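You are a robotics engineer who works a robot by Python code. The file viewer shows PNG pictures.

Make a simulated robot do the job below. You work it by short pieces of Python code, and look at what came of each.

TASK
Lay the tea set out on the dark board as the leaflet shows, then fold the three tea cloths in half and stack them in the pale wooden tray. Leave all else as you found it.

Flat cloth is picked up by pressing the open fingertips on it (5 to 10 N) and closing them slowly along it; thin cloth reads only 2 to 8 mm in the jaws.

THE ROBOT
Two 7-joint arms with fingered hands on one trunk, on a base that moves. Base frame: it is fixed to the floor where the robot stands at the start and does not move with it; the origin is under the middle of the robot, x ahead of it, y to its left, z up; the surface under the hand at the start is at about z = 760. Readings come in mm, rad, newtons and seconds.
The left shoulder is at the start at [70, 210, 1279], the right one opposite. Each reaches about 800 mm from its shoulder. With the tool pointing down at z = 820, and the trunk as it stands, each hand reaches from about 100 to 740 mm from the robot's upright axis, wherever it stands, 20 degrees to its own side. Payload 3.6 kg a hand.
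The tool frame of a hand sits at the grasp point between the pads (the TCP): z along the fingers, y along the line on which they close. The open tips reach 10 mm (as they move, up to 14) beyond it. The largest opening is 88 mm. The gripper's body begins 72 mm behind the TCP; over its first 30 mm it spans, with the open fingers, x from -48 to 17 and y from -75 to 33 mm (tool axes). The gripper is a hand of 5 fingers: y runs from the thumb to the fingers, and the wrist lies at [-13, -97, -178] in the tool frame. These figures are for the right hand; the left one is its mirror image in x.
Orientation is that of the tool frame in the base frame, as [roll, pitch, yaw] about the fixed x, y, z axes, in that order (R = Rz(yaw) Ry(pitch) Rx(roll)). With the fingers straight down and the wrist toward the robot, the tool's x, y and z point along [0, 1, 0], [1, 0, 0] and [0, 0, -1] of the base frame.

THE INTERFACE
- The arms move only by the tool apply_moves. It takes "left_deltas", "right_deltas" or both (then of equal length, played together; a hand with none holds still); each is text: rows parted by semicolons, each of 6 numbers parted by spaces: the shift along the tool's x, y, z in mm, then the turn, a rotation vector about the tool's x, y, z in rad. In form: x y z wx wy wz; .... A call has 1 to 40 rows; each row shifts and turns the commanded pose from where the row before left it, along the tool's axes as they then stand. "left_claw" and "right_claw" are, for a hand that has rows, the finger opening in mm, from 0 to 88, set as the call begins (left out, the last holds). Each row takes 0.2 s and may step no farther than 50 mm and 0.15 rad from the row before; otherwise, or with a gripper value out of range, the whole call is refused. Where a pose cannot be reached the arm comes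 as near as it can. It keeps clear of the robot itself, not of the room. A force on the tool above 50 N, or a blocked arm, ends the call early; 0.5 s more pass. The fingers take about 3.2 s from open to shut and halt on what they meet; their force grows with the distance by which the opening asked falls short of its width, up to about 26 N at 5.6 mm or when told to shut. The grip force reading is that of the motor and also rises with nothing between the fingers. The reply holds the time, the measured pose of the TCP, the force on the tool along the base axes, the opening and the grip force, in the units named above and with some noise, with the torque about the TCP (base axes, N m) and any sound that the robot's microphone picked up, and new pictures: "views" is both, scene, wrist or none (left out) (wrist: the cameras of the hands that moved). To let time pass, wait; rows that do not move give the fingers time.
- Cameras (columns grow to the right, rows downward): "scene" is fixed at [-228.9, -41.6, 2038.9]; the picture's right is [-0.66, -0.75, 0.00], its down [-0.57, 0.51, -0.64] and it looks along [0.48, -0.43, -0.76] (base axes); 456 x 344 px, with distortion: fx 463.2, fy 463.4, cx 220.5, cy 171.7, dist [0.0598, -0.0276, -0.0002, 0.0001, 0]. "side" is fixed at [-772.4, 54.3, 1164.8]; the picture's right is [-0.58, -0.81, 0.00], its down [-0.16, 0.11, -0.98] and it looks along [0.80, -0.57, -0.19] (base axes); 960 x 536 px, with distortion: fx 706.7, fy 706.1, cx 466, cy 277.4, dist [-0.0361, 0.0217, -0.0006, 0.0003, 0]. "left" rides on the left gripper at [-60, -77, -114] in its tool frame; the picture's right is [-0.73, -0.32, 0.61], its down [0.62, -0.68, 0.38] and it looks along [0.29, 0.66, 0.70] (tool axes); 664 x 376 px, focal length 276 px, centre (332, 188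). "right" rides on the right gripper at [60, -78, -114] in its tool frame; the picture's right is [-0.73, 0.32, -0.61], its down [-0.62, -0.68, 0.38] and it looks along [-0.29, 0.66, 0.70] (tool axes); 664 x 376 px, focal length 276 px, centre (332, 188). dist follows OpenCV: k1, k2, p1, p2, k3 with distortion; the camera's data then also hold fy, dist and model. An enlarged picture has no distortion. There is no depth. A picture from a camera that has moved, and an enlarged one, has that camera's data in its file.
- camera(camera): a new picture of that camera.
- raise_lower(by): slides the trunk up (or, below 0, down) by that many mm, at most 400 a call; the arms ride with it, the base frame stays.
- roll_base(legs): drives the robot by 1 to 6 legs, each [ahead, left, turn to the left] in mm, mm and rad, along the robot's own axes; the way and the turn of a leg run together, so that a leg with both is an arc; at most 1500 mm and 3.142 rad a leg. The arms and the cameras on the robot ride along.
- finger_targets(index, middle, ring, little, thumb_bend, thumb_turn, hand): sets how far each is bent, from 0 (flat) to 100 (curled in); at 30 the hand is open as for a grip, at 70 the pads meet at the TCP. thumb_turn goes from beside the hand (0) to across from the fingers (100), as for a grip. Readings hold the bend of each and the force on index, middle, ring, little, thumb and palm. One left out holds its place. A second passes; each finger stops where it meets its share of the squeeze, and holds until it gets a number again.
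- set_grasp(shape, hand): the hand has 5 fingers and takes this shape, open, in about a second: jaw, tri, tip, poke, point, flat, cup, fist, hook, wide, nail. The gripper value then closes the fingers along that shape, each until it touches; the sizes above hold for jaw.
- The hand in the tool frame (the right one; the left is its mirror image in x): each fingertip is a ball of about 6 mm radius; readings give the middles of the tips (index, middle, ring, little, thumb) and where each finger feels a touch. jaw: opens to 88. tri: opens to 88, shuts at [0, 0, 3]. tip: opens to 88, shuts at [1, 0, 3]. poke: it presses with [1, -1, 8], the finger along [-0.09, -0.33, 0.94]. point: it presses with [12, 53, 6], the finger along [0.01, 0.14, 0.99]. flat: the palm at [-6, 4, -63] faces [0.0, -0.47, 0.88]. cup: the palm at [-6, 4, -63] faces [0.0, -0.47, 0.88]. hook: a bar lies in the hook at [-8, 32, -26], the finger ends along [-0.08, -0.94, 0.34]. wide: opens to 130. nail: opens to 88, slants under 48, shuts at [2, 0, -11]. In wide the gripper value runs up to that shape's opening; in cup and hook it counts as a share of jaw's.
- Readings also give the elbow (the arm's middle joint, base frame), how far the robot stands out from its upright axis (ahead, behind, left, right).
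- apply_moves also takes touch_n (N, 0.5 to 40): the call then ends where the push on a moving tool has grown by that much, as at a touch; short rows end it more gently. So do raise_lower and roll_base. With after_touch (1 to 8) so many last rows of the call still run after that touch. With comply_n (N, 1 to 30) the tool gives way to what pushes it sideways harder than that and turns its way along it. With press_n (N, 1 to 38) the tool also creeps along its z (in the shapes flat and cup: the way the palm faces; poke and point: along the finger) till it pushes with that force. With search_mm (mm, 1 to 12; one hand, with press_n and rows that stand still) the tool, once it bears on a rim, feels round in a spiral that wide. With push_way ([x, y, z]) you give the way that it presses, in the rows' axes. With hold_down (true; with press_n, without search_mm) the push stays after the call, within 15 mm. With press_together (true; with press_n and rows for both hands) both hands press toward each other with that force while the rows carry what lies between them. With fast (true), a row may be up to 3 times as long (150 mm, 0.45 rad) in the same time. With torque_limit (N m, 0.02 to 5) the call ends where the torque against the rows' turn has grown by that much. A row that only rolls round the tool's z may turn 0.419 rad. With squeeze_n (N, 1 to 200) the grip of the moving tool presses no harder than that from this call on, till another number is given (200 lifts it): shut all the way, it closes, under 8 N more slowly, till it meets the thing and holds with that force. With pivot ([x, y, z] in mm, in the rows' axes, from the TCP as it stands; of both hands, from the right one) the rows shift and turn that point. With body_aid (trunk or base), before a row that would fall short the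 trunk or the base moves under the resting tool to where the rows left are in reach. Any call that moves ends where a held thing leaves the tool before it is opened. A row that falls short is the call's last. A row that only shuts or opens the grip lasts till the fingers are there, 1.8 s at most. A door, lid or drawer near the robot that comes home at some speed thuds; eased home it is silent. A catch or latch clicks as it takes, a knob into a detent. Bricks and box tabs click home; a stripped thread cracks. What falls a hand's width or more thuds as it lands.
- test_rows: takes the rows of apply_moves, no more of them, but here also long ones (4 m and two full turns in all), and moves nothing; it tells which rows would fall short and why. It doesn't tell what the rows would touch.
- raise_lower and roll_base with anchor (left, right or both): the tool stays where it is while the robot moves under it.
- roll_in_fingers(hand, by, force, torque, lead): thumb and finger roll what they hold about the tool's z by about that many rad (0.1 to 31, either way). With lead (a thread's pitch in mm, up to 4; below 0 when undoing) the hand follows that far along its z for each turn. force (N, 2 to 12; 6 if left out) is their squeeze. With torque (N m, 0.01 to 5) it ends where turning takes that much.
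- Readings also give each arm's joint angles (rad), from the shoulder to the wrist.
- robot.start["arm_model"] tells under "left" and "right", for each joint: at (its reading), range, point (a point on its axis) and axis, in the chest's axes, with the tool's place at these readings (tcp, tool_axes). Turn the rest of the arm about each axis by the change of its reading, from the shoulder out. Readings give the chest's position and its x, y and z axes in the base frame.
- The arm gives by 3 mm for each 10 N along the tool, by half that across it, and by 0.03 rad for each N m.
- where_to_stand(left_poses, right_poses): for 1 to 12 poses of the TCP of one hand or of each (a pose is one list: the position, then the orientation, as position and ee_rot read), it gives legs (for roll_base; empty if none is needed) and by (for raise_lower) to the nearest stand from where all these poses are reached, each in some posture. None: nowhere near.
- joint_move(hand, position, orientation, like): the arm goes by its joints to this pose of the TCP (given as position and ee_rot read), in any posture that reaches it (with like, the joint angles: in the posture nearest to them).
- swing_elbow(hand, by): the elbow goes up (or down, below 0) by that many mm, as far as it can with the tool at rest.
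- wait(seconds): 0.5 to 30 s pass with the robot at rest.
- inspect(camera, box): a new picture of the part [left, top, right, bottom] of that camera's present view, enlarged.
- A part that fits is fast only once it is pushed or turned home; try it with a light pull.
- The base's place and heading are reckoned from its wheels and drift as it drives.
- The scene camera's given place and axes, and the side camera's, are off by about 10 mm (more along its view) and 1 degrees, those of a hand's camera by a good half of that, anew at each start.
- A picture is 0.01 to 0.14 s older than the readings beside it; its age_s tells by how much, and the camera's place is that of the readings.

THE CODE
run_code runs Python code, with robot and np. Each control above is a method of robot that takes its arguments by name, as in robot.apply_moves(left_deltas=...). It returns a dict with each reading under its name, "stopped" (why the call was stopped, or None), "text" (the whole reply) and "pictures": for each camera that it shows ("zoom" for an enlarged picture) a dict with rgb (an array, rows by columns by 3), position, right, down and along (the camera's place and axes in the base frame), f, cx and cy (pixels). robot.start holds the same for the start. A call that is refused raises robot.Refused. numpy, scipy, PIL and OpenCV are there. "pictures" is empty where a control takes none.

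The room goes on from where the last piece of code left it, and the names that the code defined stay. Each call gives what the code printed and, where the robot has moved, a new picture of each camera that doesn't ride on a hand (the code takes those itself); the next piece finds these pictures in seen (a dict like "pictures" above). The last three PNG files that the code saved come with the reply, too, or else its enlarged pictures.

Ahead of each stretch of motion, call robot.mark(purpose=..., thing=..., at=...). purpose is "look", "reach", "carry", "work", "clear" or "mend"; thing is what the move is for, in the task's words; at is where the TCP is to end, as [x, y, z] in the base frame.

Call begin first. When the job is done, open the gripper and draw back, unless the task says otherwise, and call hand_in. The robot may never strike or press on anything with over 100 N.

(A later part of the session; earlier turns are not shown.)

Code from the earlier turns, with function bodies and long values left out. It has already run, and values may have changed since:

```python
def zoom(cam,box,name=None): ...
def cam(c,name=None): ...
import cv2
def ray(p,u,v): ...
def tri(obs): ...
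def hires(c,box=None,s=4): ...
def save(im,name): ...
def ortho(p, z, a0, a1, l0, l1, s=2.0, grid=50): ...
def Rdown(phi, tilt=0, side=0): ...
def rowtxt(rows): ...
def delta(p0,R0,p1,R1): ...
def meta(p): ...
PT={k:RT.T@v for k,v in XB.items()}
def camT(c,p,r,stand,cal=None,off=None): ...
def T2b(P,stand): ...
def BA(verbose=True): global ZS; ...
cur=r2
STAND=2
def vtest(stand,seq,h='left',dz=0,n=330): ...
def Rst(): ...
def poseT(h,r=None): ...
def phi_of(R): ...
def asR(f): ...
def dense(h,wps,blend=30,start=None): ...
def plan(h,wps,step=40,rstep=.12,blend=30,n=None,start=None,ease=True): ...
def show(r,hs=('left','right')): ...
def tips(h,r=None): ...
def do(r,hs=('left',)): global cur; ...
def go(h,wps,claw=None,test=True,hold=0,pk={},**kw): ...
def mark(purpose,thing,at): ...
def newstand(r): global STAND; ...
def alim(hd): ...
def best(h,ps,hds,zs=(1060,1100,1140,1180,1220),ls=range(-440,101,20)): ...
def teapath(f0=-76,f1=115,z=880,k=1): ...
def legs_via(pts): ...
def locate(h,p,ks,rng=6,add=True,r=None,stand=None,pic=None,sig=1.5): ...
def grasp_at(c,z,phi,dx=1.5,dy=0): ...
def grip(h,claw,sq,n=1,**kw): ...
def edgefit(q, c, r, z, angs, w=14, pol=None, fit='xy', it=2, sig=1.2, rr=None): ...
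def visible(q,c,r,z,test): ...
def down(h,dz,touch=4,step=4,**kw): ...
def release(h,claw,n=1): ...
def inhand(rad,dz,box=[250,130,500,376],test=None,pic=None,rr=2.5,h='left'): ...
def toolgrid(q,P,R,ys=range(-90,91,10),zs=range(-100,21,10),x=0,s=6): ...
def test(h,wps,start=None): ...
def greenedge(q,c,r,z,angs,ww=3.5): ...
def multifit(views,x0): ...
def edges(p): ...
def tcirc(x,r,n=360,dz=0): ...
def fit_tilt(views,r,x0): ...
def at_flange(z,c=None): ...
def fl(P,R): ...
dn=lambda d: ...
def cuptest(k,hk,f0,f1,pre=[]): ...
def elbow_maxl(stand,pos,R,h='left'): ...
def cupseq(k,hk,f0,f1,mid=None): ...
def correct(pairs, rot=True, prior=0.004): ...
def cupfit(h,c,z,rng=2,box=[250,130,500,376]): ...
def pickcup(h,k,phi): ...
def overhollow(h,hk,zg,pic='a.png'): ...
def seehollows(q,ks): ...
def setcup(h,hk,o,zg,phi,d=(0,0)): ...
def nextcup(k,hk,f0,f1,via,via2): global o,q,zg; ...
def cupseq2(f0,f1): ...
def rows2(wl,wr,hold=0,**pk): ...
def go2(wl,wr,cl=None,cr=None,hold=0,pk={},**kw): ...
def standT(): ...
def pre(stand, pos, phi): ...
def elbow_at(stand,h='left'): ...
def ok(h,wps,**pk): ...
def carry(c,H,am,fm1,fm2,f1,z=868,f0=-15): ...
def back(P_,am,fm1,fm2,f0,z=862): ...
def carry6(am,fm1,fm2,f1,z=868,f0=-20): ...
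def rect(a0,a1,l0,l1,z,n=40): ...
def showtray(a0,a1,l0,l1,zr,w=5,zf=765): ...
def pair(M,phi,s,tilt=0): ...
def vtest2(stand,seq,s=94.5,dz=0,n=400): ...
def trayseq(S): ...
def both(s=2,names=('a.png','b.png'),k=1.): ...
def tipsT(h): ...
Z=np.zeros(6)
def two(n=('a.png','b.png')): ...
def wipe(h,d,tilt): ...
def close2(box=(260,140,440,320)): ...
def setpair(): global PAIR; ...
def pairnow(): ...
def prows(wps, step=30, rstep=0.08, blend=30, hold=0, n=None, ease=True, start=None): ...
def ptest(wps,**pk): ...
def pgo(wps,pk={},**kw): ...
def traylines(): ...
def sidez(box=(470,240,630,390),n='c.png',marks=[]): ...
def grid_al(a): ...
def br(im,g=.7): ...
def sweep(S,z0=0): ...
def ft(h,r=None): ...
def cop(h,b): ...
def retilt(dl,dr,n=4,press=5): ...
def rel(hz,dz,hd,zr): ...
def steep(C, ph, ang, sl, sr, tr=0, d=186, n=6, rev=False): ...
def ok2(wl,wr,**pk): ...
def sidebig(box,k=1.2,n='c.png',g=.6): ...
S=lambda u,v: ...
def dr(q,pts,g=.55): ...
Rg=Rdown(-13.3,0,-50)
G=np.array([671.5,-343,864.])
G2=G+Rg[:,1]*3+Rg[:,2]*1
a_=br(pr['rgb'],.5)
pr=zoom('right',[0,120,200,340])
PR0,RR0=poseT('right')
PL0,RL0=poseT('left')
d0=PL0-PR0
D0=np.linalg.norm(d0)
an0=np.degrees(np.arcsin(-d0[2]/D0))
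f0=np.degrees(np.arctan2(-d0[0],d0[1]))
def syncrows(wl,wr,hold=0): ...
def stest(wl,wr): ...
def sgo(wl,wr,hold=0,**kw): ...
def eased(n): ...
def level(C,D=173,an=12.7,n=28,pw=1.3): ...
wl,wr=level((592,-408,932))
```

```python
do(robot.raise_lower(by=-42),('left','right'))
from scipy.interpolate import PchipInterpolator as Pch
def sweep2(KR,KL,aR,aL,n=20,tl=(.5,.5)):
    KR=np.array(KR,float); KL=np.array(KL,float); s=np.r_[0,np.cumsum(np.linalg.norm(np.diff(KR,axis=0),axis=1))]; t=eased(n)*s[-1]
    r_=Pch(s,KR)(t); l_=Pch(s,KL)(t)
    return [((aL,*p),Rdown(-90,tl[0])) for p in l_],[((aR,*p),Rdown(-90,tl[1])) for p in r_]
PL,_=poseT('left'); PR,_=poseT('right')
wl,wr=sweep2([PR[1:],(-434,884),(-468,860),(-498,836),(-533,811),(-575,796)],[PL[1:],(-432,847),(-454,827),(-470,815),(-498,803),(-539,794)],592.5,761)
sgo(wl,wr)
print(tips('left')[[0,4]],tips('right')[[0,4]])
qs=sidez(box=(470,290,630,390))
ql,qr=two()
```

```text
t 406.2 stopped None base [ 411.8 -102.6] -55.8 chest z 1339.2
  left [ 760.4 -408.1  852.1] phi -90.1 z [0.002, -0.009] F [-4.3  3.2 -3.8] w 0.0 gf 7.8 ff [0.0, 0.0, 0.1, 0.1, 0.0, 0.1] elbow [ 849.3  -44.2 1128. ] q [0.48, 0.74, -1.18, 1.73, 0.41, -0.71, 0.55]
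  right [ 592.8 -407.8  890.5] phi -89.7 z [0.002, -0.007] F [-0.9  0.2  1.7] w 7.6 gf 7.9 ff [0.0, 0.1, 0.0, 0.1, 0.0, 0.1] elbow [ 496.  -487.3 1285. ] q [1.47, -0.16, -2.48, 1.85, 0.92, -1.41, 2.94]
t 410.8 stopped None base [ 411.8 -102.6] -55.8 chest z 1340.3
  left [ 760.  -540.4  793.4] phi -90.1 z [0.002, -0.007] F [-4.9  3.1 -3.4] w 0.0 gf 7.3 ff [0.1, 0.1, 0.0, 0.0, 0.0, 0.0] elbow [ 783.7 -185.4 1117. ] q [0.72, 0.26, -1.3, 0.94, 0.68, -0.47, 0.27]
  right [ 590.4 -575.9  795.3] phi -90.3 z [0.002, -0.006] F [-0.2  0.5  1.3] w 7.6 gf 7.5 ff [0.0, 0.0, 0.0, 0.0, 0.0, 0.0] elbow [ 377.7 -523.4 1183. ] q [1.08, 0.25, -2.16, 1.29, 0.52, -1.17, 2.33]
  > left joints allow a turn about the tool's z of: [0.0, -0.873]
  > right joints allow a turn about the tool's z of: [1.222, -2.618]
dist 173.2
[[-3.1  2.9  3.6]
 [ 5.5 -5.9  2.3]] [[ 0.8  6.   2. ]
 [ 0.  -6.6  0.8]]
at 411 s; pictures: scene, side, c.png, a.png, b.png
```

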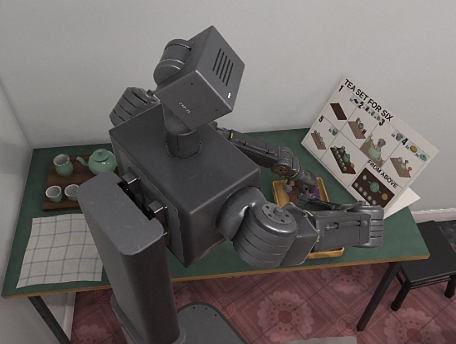

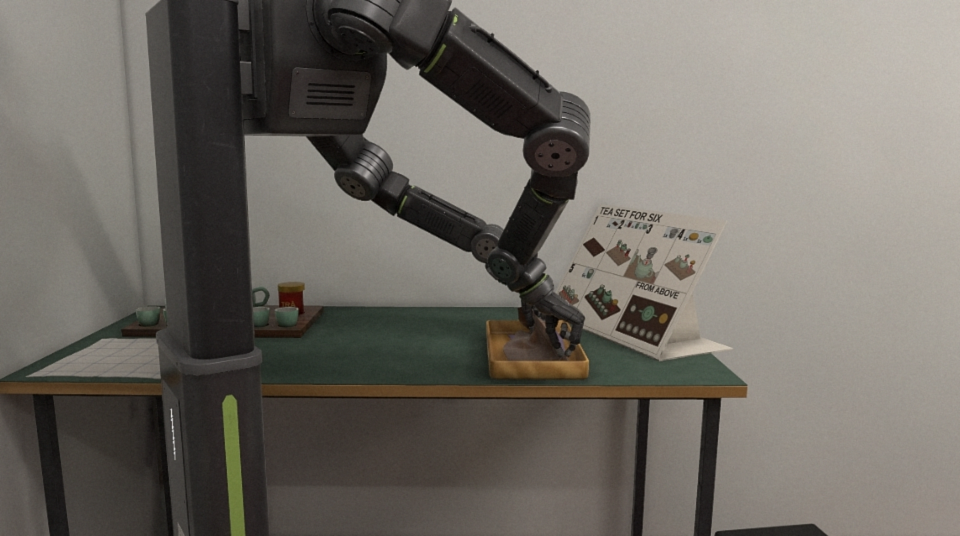

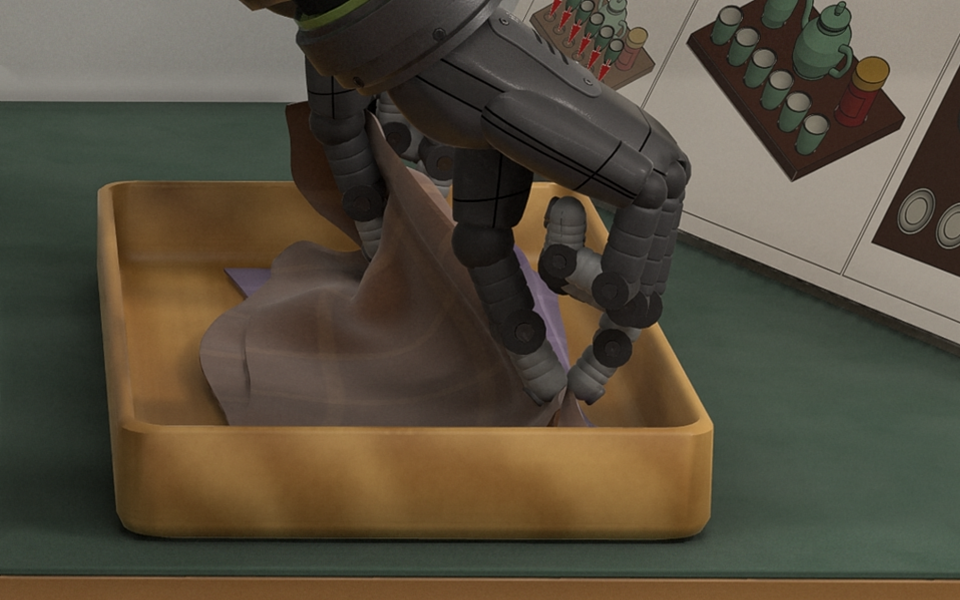

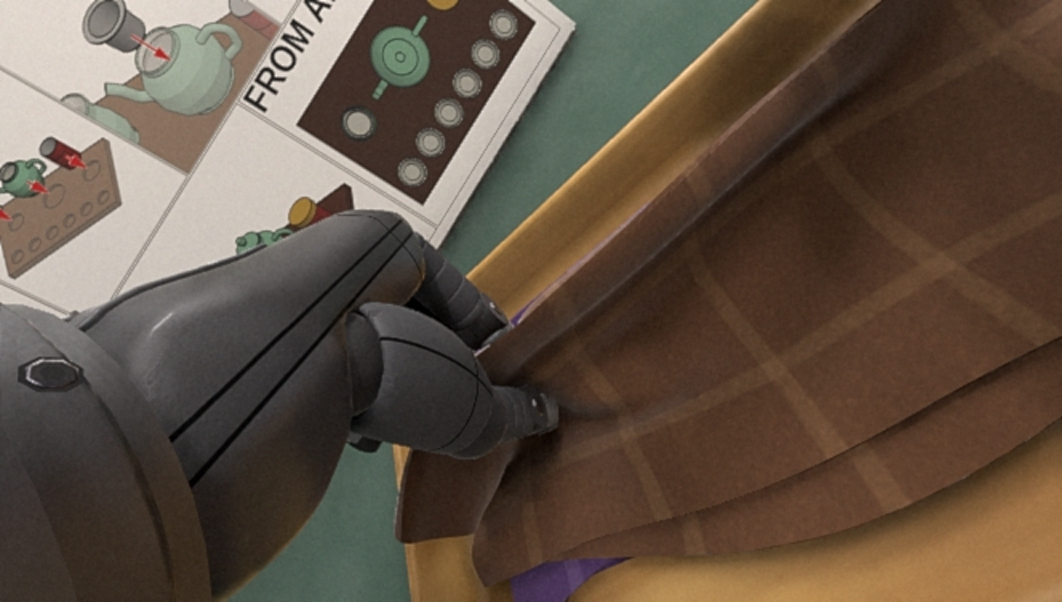

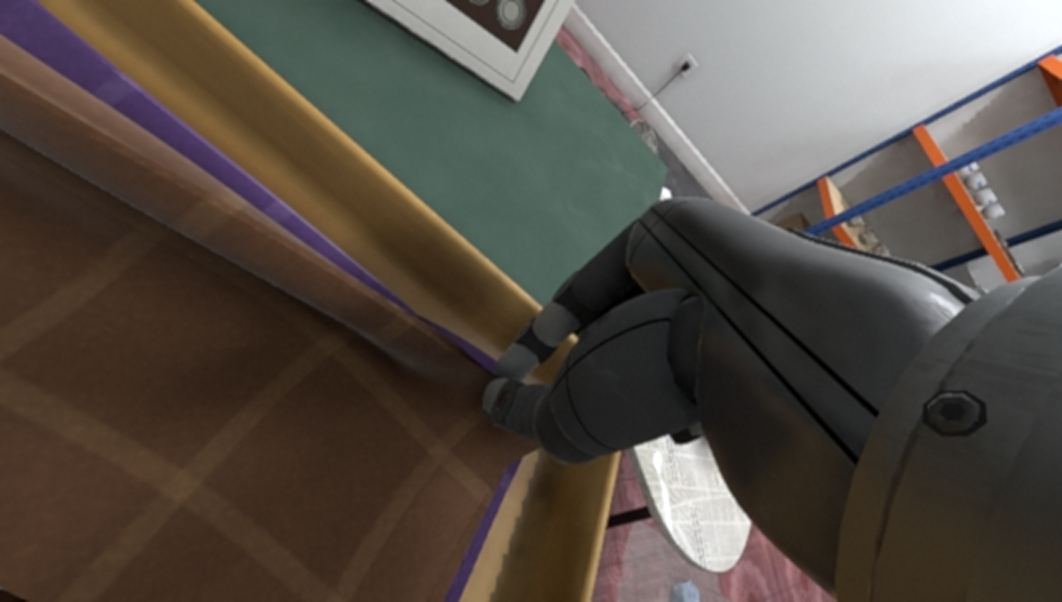

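```python
mark('clear','brown tea cloth',(760,-575,815))
do(robot.apply_moves(left_deltas=rowtxt([Z]*2),left_claw=26))
qs=sidez(box=(470,290,630,390))
save(br(cv2.resize(cam('left')['rgb'],None,fx=1.6,fy=1.6),.6),'a.png'); print(tipsT('left'))
```

```text
t 412.2 stopped None base [ 411.8 -102.6] -55.8 chest z 1340.3
  left [ 760.2 -540.3  793.6] phi -90.1 z [0.003, -0.007] F [-4.9  3.7 -3.4] w 27.4 gf 0.1 ff [0.1, 0.0, 0.0, 0.0, 0.1, 0.0] elbow [ 783.7 -185.4 1117. ] q [0.72, 0.27, -1.3, 0.94, 0.68, -0.47, 0.28]
  > left_mean force: [-1.81, 5.75, -3.16]
  > right_mean force: [-0.12, 0.41, 1.19]
  > left joints allow a turn about the tool's z of: [0.0, -0.873]
[[ 760.1 -560.1  790.4]
 [ 766.5 -537.1  834. ]
 [ 780.9 -535.9  840.5]
 [ 790.  -533.5  845.4]
 [ 760.5 -520.3  792. ]]
at 412 s; pictures: scene, side, c.png, a.png
```

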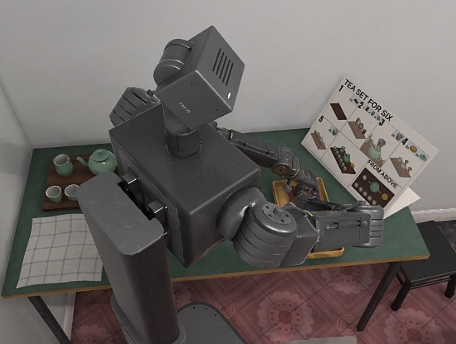

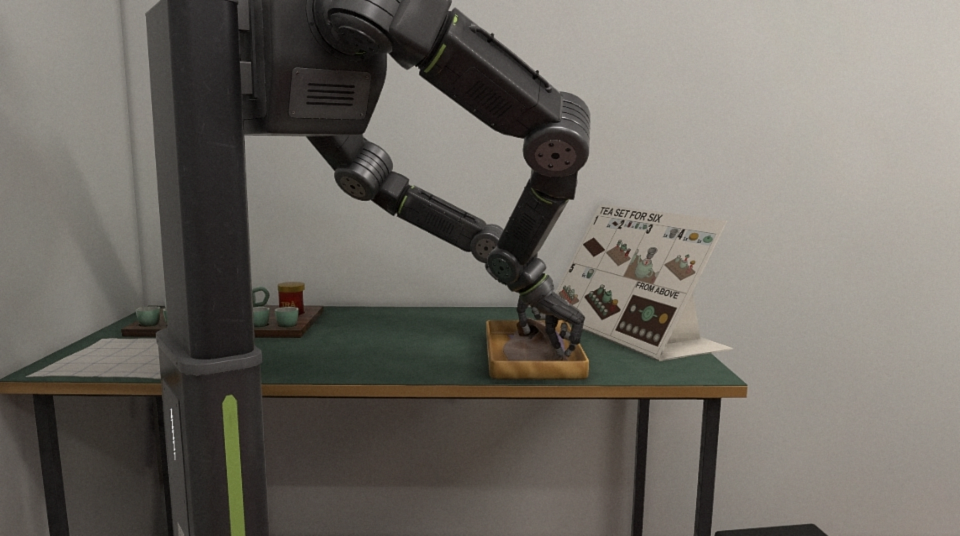

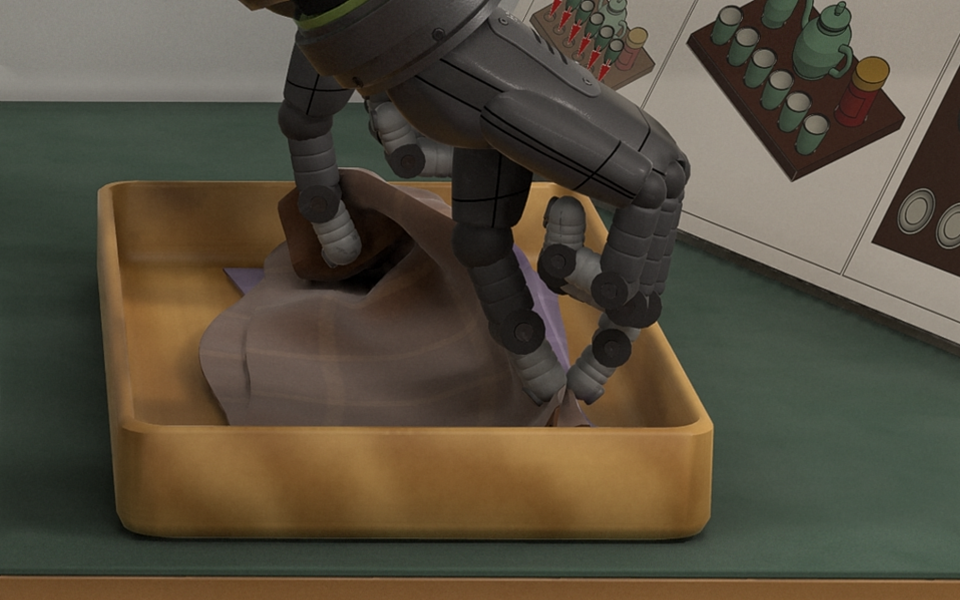

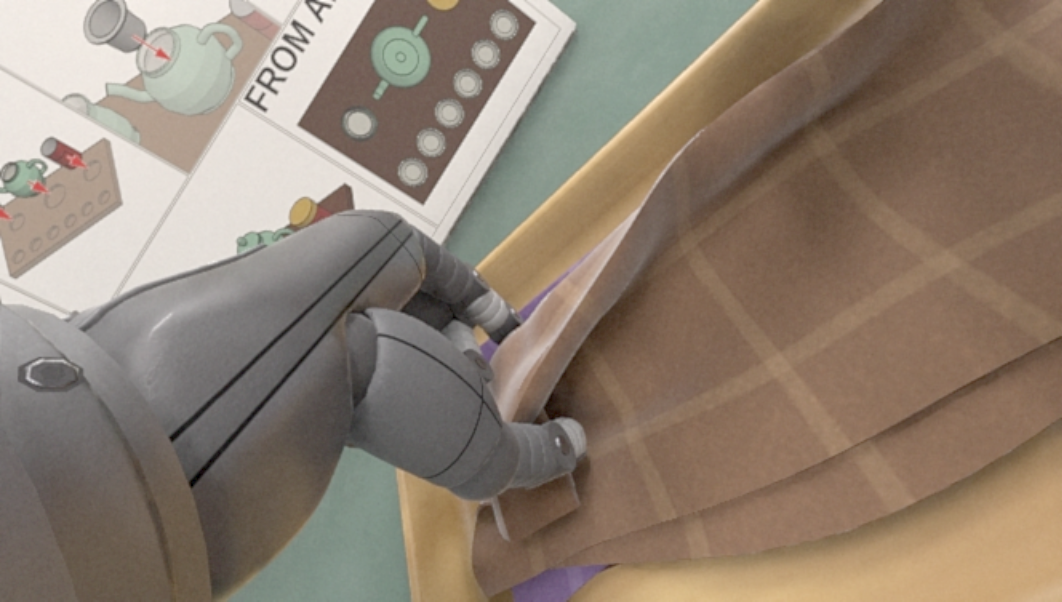

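```python
pl=hires('left',[250,120,480,376],s=4); ql=camT('left',pl,cur,STAND); save(br(pl['rgb'],.55),'a.png')
qs=sidebig((500,305,570,350),2.4,'c.png',.55)
save(br(ortho(ql,790,700,840,-610,-450,s=5,grid=20),.55),'b.png')
```

```text
at 412 s; pictures: a.png, c.png, b.png
```

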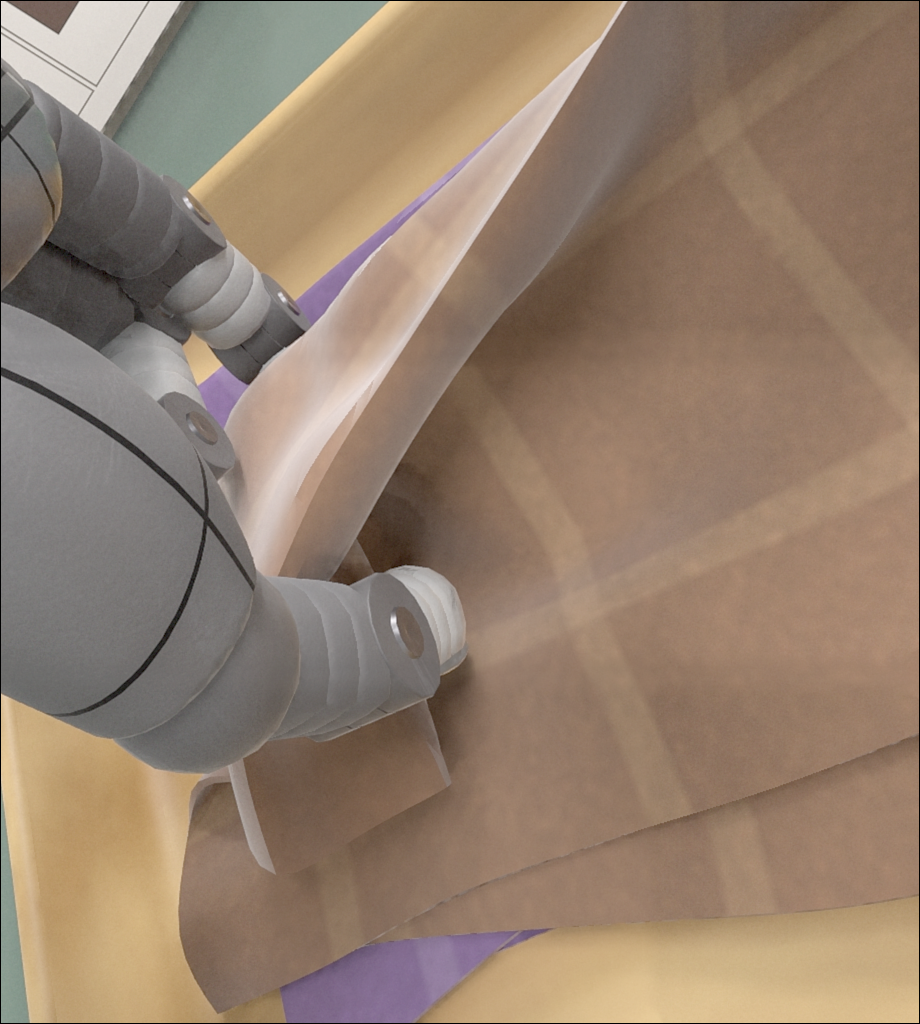

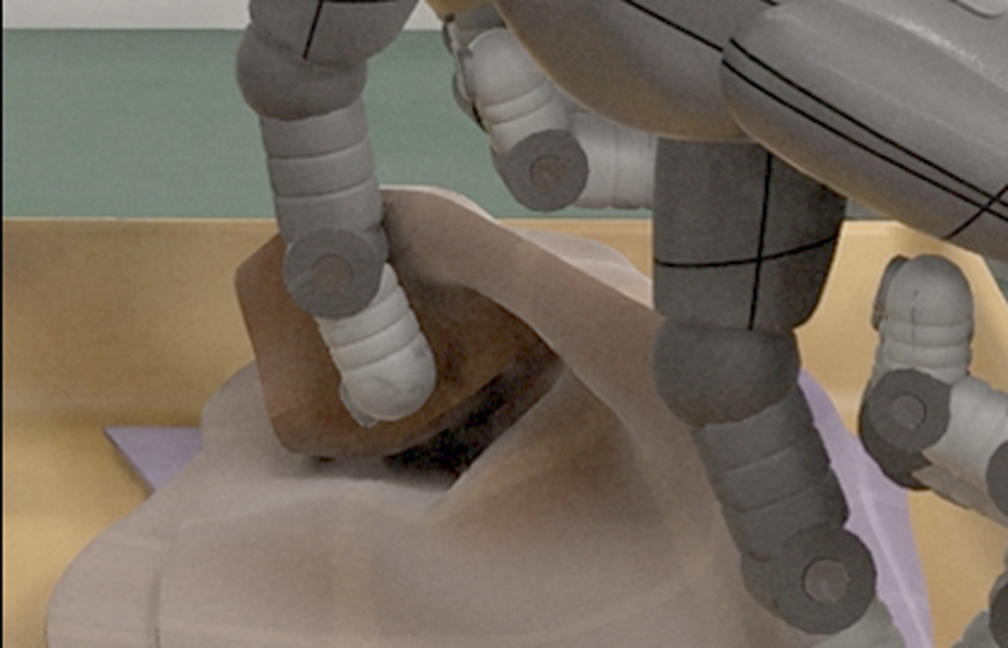

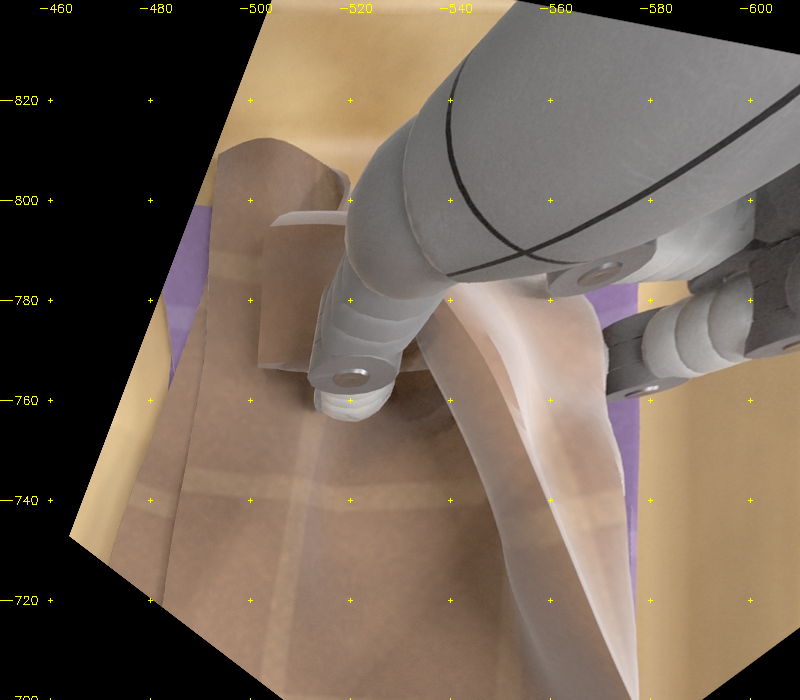

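```python
def hita(q,u,v,a):
    o,d=ray(q,u,v); return o+d*(a-o[0])/d[0]
print(hita(qs,300/2.4,455/2.4,770),hita(qs,240/2.4,275/2.4,792),hita(qs,410/2.4,190/2.4,780),hita(qs,250/2.4,365/2.4,808),tri([(ql,450,783),(qs,285/2.4,448/2.4)]),tri([(ql,273,872),(qs,237/2.4,275/2.4)]))
mark('mend','brown tea cloth',(783,-583,797))
Rl=Rdown(-90,.5)
go('left',[((759,-540,832),Rl)],pk=dict(step=14))
go('left',[((772,-505,832),Rl),((783,-484,826),Rl),((783,-484,794),Rl)],claw=3,pk=dict(step=12,blend=10))
qs=sidebig((490,300,570,350),2.,'c.png',.55)
pl=hires('left',[220,60,520,330],s=3); ql=camT('left',pl,cur,STAND); save(br(pl['rgb'],.55),'a.png')
```

```text
[ 770.  -509.6  776.1] [ 792.  -502.   797.2] [ 780.  -525.6  813. ] [ 808.  -504.8  779.4] (array([ 774.6, -507.1,  775.6]), [0.7, 0.7]) (array([ 789. , -501.4,  798. ]), [0.0, 0.0])
t 413.6 stopped None base [ 411.8 -102.6] -55.8 chest z 1340.3
  left [ 759.9 -539.9  832.7] phi -90.1 z [0.003, -0.009] F [-4.5  2.1 -3.5] w 27.4 gf 0.1 ff [0.0, 0.0, 0.0, 0.0, 0.1, 0.1] elbow [ 804.5 -171.6 1124. ] q [0.73, 0.35, -1.26, 1.15, 0.62, -0.61, 0.35]
  > left joints allow a turn about the tool's z of: [0.175, -1.571]
t 416.5 stopped None base [ 411.8 -102.6] -55.8 chest z 1340.3
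  left [ 782.1 -484.3  793.7] phi -90.2 z [-0.007, -0.014] F [-5.   3.3 -3.6] w 2.3 gf 0.0 ff [0.0, 0.0, 0.0, 0.1, 0.0, 0.0] elbow [ 815.9 -127.6 1113. ] q [0.62, 0.46, -1.26, 1.19, 0.62, -0.48, 0.32]
  > left joints allow a turn about the tool's z of: [0.175, -1.571]
at 416 s; pictures: scene, side, c.png, a.png
```

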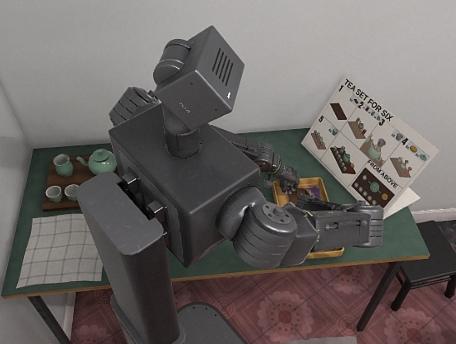

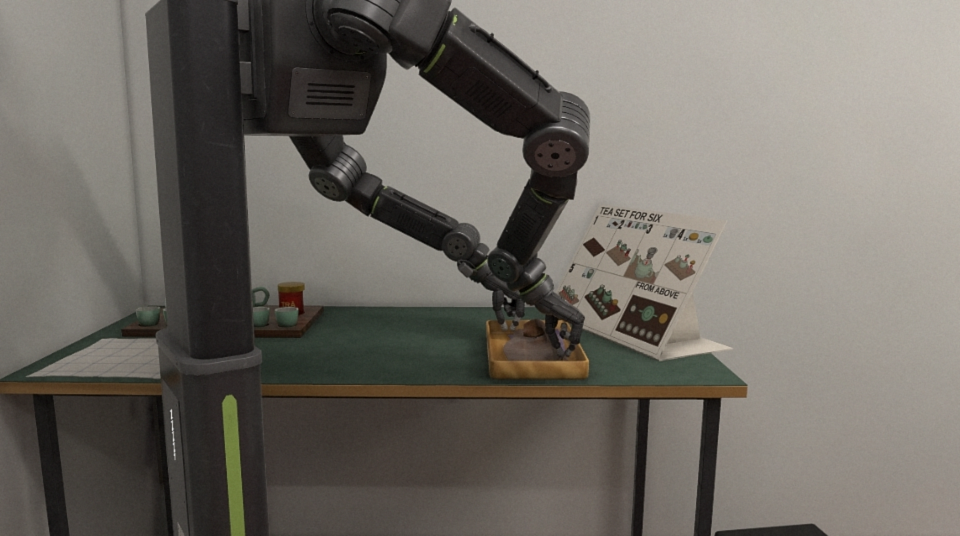

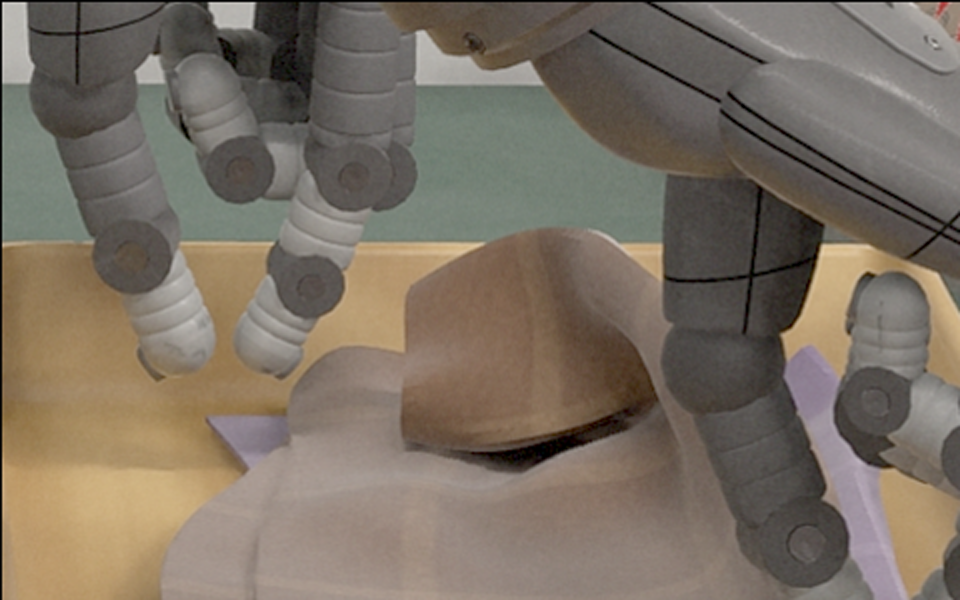

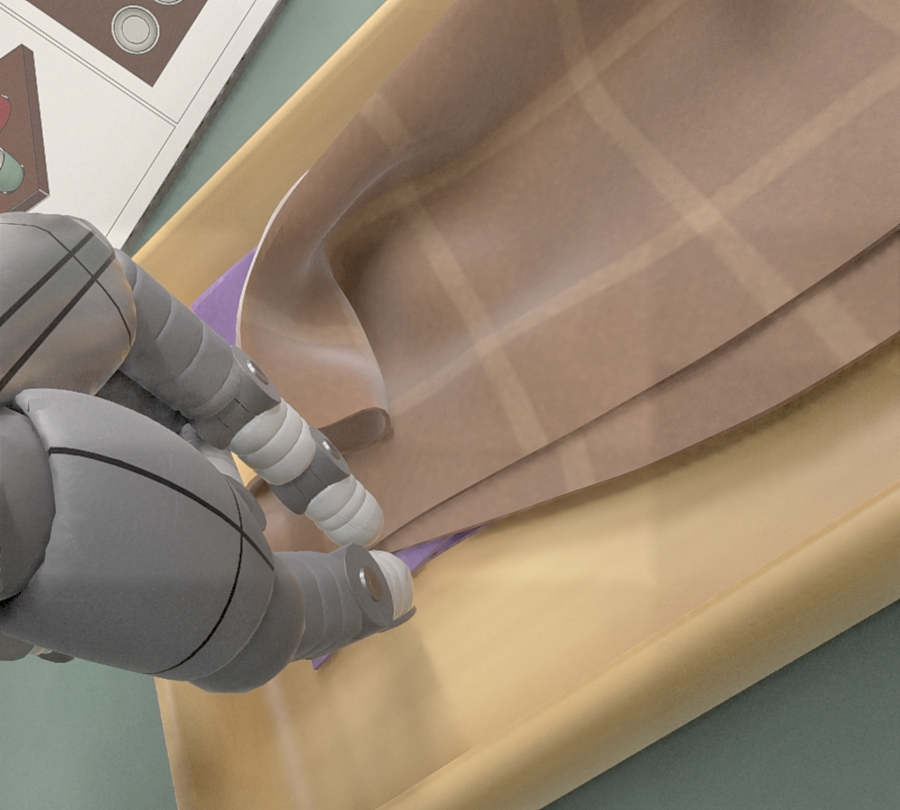

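```python
save(np.hstack([br(ortho(ql,z,690,840,-610,-450,s=4,grid=20),.55) for z in(778,800)]),'b.png')
S2=lambda u,v:(qs,u/2,v/2)
print(tri([(ql,388,415),S2(403,440)]),tri([(ql,250,487),S2(405,300)]),tri([(ql,322,255),S2(655,395)]))
```

```text
(array([ 772.6, -516.3,  776. ]), [1.1, 1.1]) (array([ 804.7, -516.7,  790.7]), [1.8, 1.8]) (array([ 765. , -559.1,  786.8]), [1.5, 1.5])
at 416 s; pictures: b.png
```

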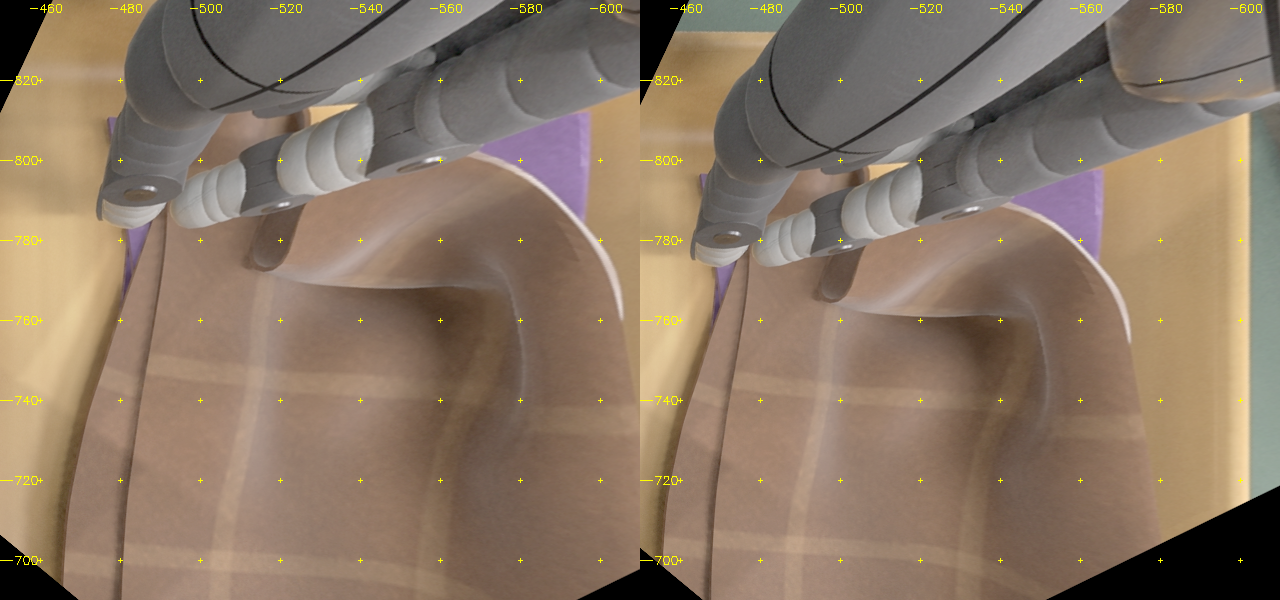

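```python
go('left',[((762,-492,790),Rl),((759,-500,786),Rl),((775,-517,786),Rl),((792,-538,790),Rl),((803,-562,792),Rl),((804,-578,792),Rl)],pk=dict(step=8,blend=6))
qs=sidebig((490,300,570,350),2.,'c.png',.55)
pl=hires('left',[220,60,664,376],s=2.5); ql=camT('left',pl,cur,STAND); save(br(pl['rgb'],.55),'a.png')
```

```text
t 420.7 stopped None base [ 411.8 -102.6] -55.8 chest z 1340.2
  left [ 804.9 -578.4  790.4] phi -89.7 z [0.003, -0.007] F [-4.4  3.7 -4. ] w 2.3 gf 0.1 ff [0.0, 0.0, 0.0, 0.1, 0.1, 0.0] elbow [ 726.1 -262.9 1148. ] q [0.86, -0.03, -1.19, 0.24, 1.47, -0.37, -0.67]
  > left joints allow a turn about the tool's z of: [0.0, 0.0]
at 421 s; pictures: scene, side, c.png, a.png
```

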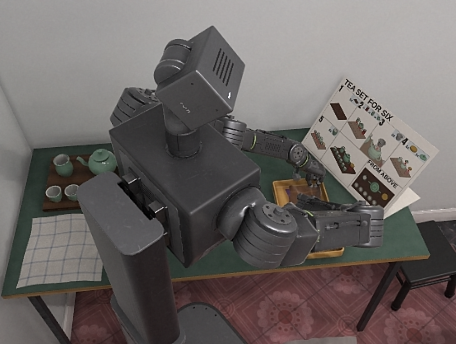

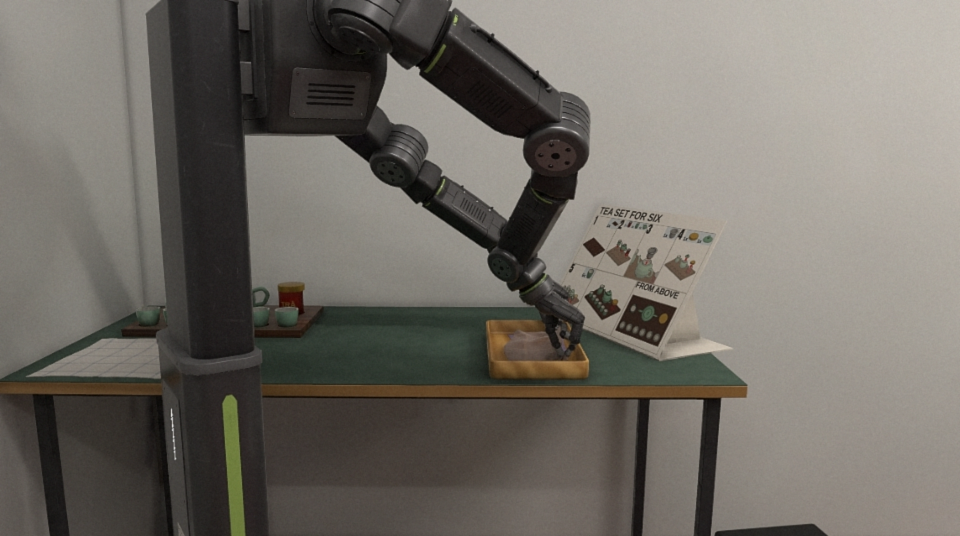

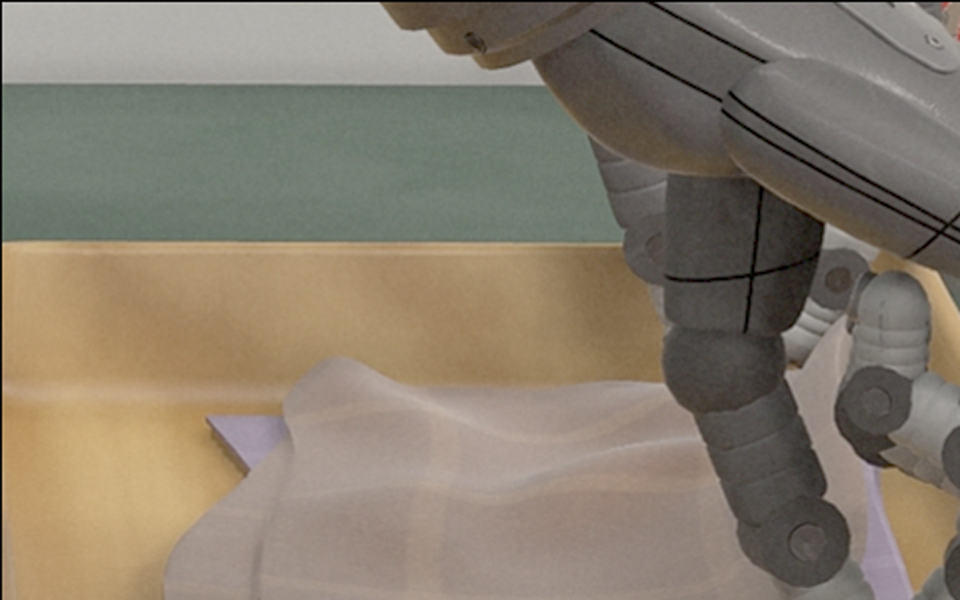

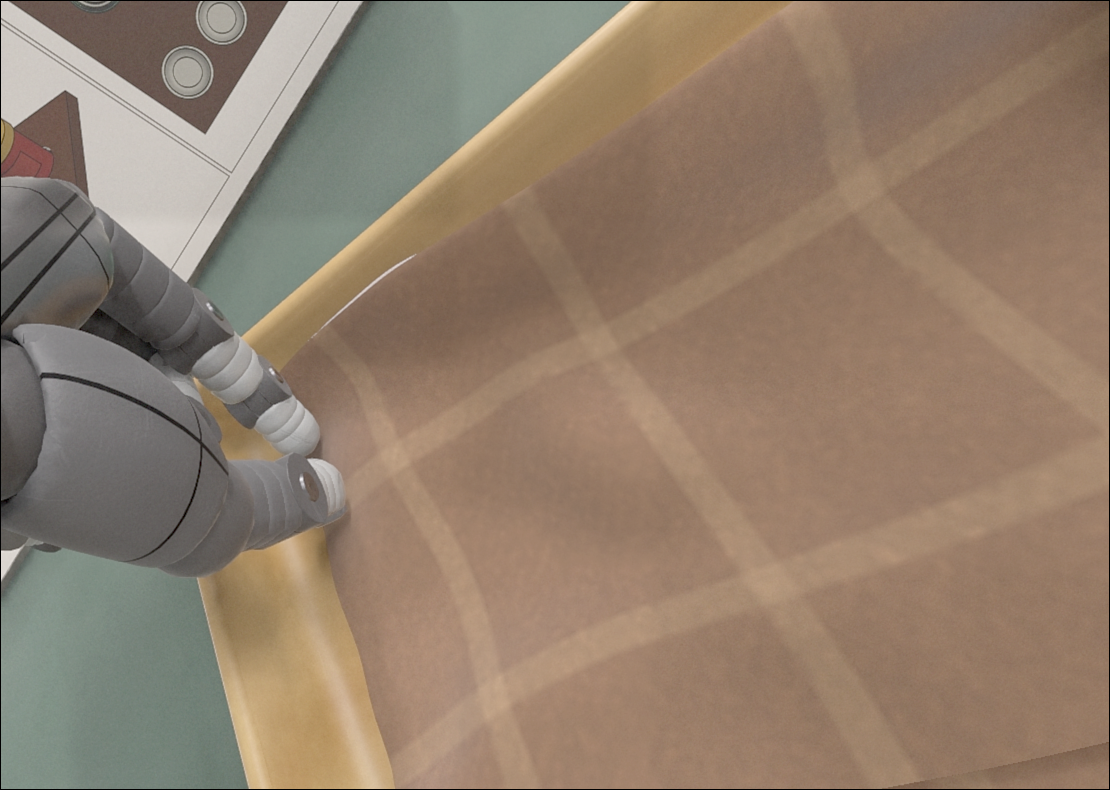

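```python
import inspect as _i
print(standT(),PAIR,Z)
for h in ('left','right'): print(h,poseT(h) if True else None)
print(PT.keys())
```

```text
[ 411.8 -102.6  -55.7] {'s': np.float64(95.51127410268302)} [0. 0. 0. 0. 0. 0.]
left (array([ 804.9, -578.4,  790.4]), array([[ 1.,  0.,  0.],
       [ 0., -1., -0.],
       [ 0.,  0., -1.]]))
right (array([ 590.9, -575.6,  795.4]), array([[ 1., -0.,  0.],
       [-0., -1., -0.],
       [ 0.,  0., -1.]]))
dict_keys(['BdBL', 'BdBR', 'BdFL', 'BdFR', 'bBL', 'bBR', 'bFL', 'bFR', 'c1', 'c2', 'c3', 'c4', 'c5', 'c6', 'caddy', 'knob', 'lfBL', 'lfTR', 'pBL', 'pBR', 'pFR', 'pitch', 'pot', 'str', 'tBL', 'tFL', 'tFR', 'w11', 'w12', 'w13', 'w14', 'w15', 'w21', 'w22', 'w23', 'w24', 'w25', 'w31', 'w32', 'w33', 'w34', 'w35', 'wBL', 'wBR', 'wFL', 'wFR', 'Hp', 'Ht', 'Hc', 'H0', 'H1', 'H2', 'H3', 'H4', 'H5', 'gold', 'lid'])
at 421 s; pictures: none, as the robot has not moved
```

```python
mark('clear','brown tea cloth',(590,-576,835))
r=do(robot.apply_moves(right_deltas=rowtxt([Z]*3),right_claw=24),('right',))
r=do(robot.raise_lower(by=45),('left','right'))
print(cur['text'][-900:])
both(2)
sidebig((470,250,630,380))
```

```text
t 422.0 stopped None base [ 411.8 -102.6] -55.8 chest z 1340.2
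  right [ 590.9 -575.6  795.5] phi -90.2 z [0.002, -0.007] F [-0.7  0.4  1.5] w 26.0 gf 0.1 ff [0.0, 0.1, 0.0, 0.1, 0.0, 0.0] elbow [ 377.7 -523.4 1183. ] q [1.08, 0.25, -2.16, 1.29, 0.52, -1.17, 2.33]
  > left_mean force: [-1.36, 5.7, -3.8]
  > right_mean force: [-0.27, 0.8, 1.54]
  > right joints allow a turn about the tool's z of: [1.222, -2.618]
t 423.0 stopped None base [ 411.8 -102.6] -55.8 chest z 1385.0
  left [ 804.3 -578.1  835.4] phi -89.7 z [0.002, -0.006] F [-4.6  2.6 -3.5] w 2.3 gf 0.1 ff [0.0, 0.0, 0.0, 0.0, 0.0, 0.0] elbow [ 727.8 -261.8 1192. ] q [0.86, -0.02, -1.25, 0.25, 1.52, -0.36, -0.65]
  right [ 590.2 -575.6  839.8] phi -90.3 z [0.002, -0.007] F [-0.4  0.4  0.7] w 26.0 gf 0.1 ff [0.1, 0.1, 0.0, 0.0, 0.0, 0.0] elbow [ 377.7 -523.4 1228. ] q [1.08, 0.24, -2.16, 1.29, 0.52, -1.17, 2.33]
, -0.024, -1.251, 0.248, 1.518, -0.361, -0.653]
left_elbow: [435.0, -637.1, 1192.0]
right_position: [139.6, -810.8, 839.8]
right_ee_rot: [3.135, -0.002, -0.632]
right_force: [-0.1, 0.6, 0.7]
right_torque: [0.0, -0.06, 0.0]
right_grip_width: 26.0
right_gripper_force: 0.1
right_shape: tip
right_bend: [58.0, 93.0, 95.0, 96.0, 58.0, 100.0]
right_finger forces: [0.1, 0.1, 0.0, 0.0, 0.0, 0.0]
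right_fingertips: [[-0.4, 18.5, 3.2], [-7.0, -2.2, -39.7], [-20.6, -5.3, -45.5], [-30.9, -6.2, -51.9], [-0.3, -18.4, 2.1]]
right_joint angles: [1.08, 0.244, -2.162, 1.286, 0.517, -1.171, 2.327]
right_elbow: [-2.0, -644.0, 1228.0]
trunk travel left (down, up): [-920.0, 20.0]
robot x, y, heading: [272.2, -323.0, -1.599]
stands out: [660.0, 270.0, 270.0, 340.0]
chest position: [270.7, -327.3, 1385.0]
chest axes: [[-0.0364, -0.9993, -0.0028], [0.9993, -0.0364, 0.0003], [-0.0004, -0.0028, 1.0]]
stops so far: 3
at 423 s; pictures: scene, side, a.png, b.png, c.png
```

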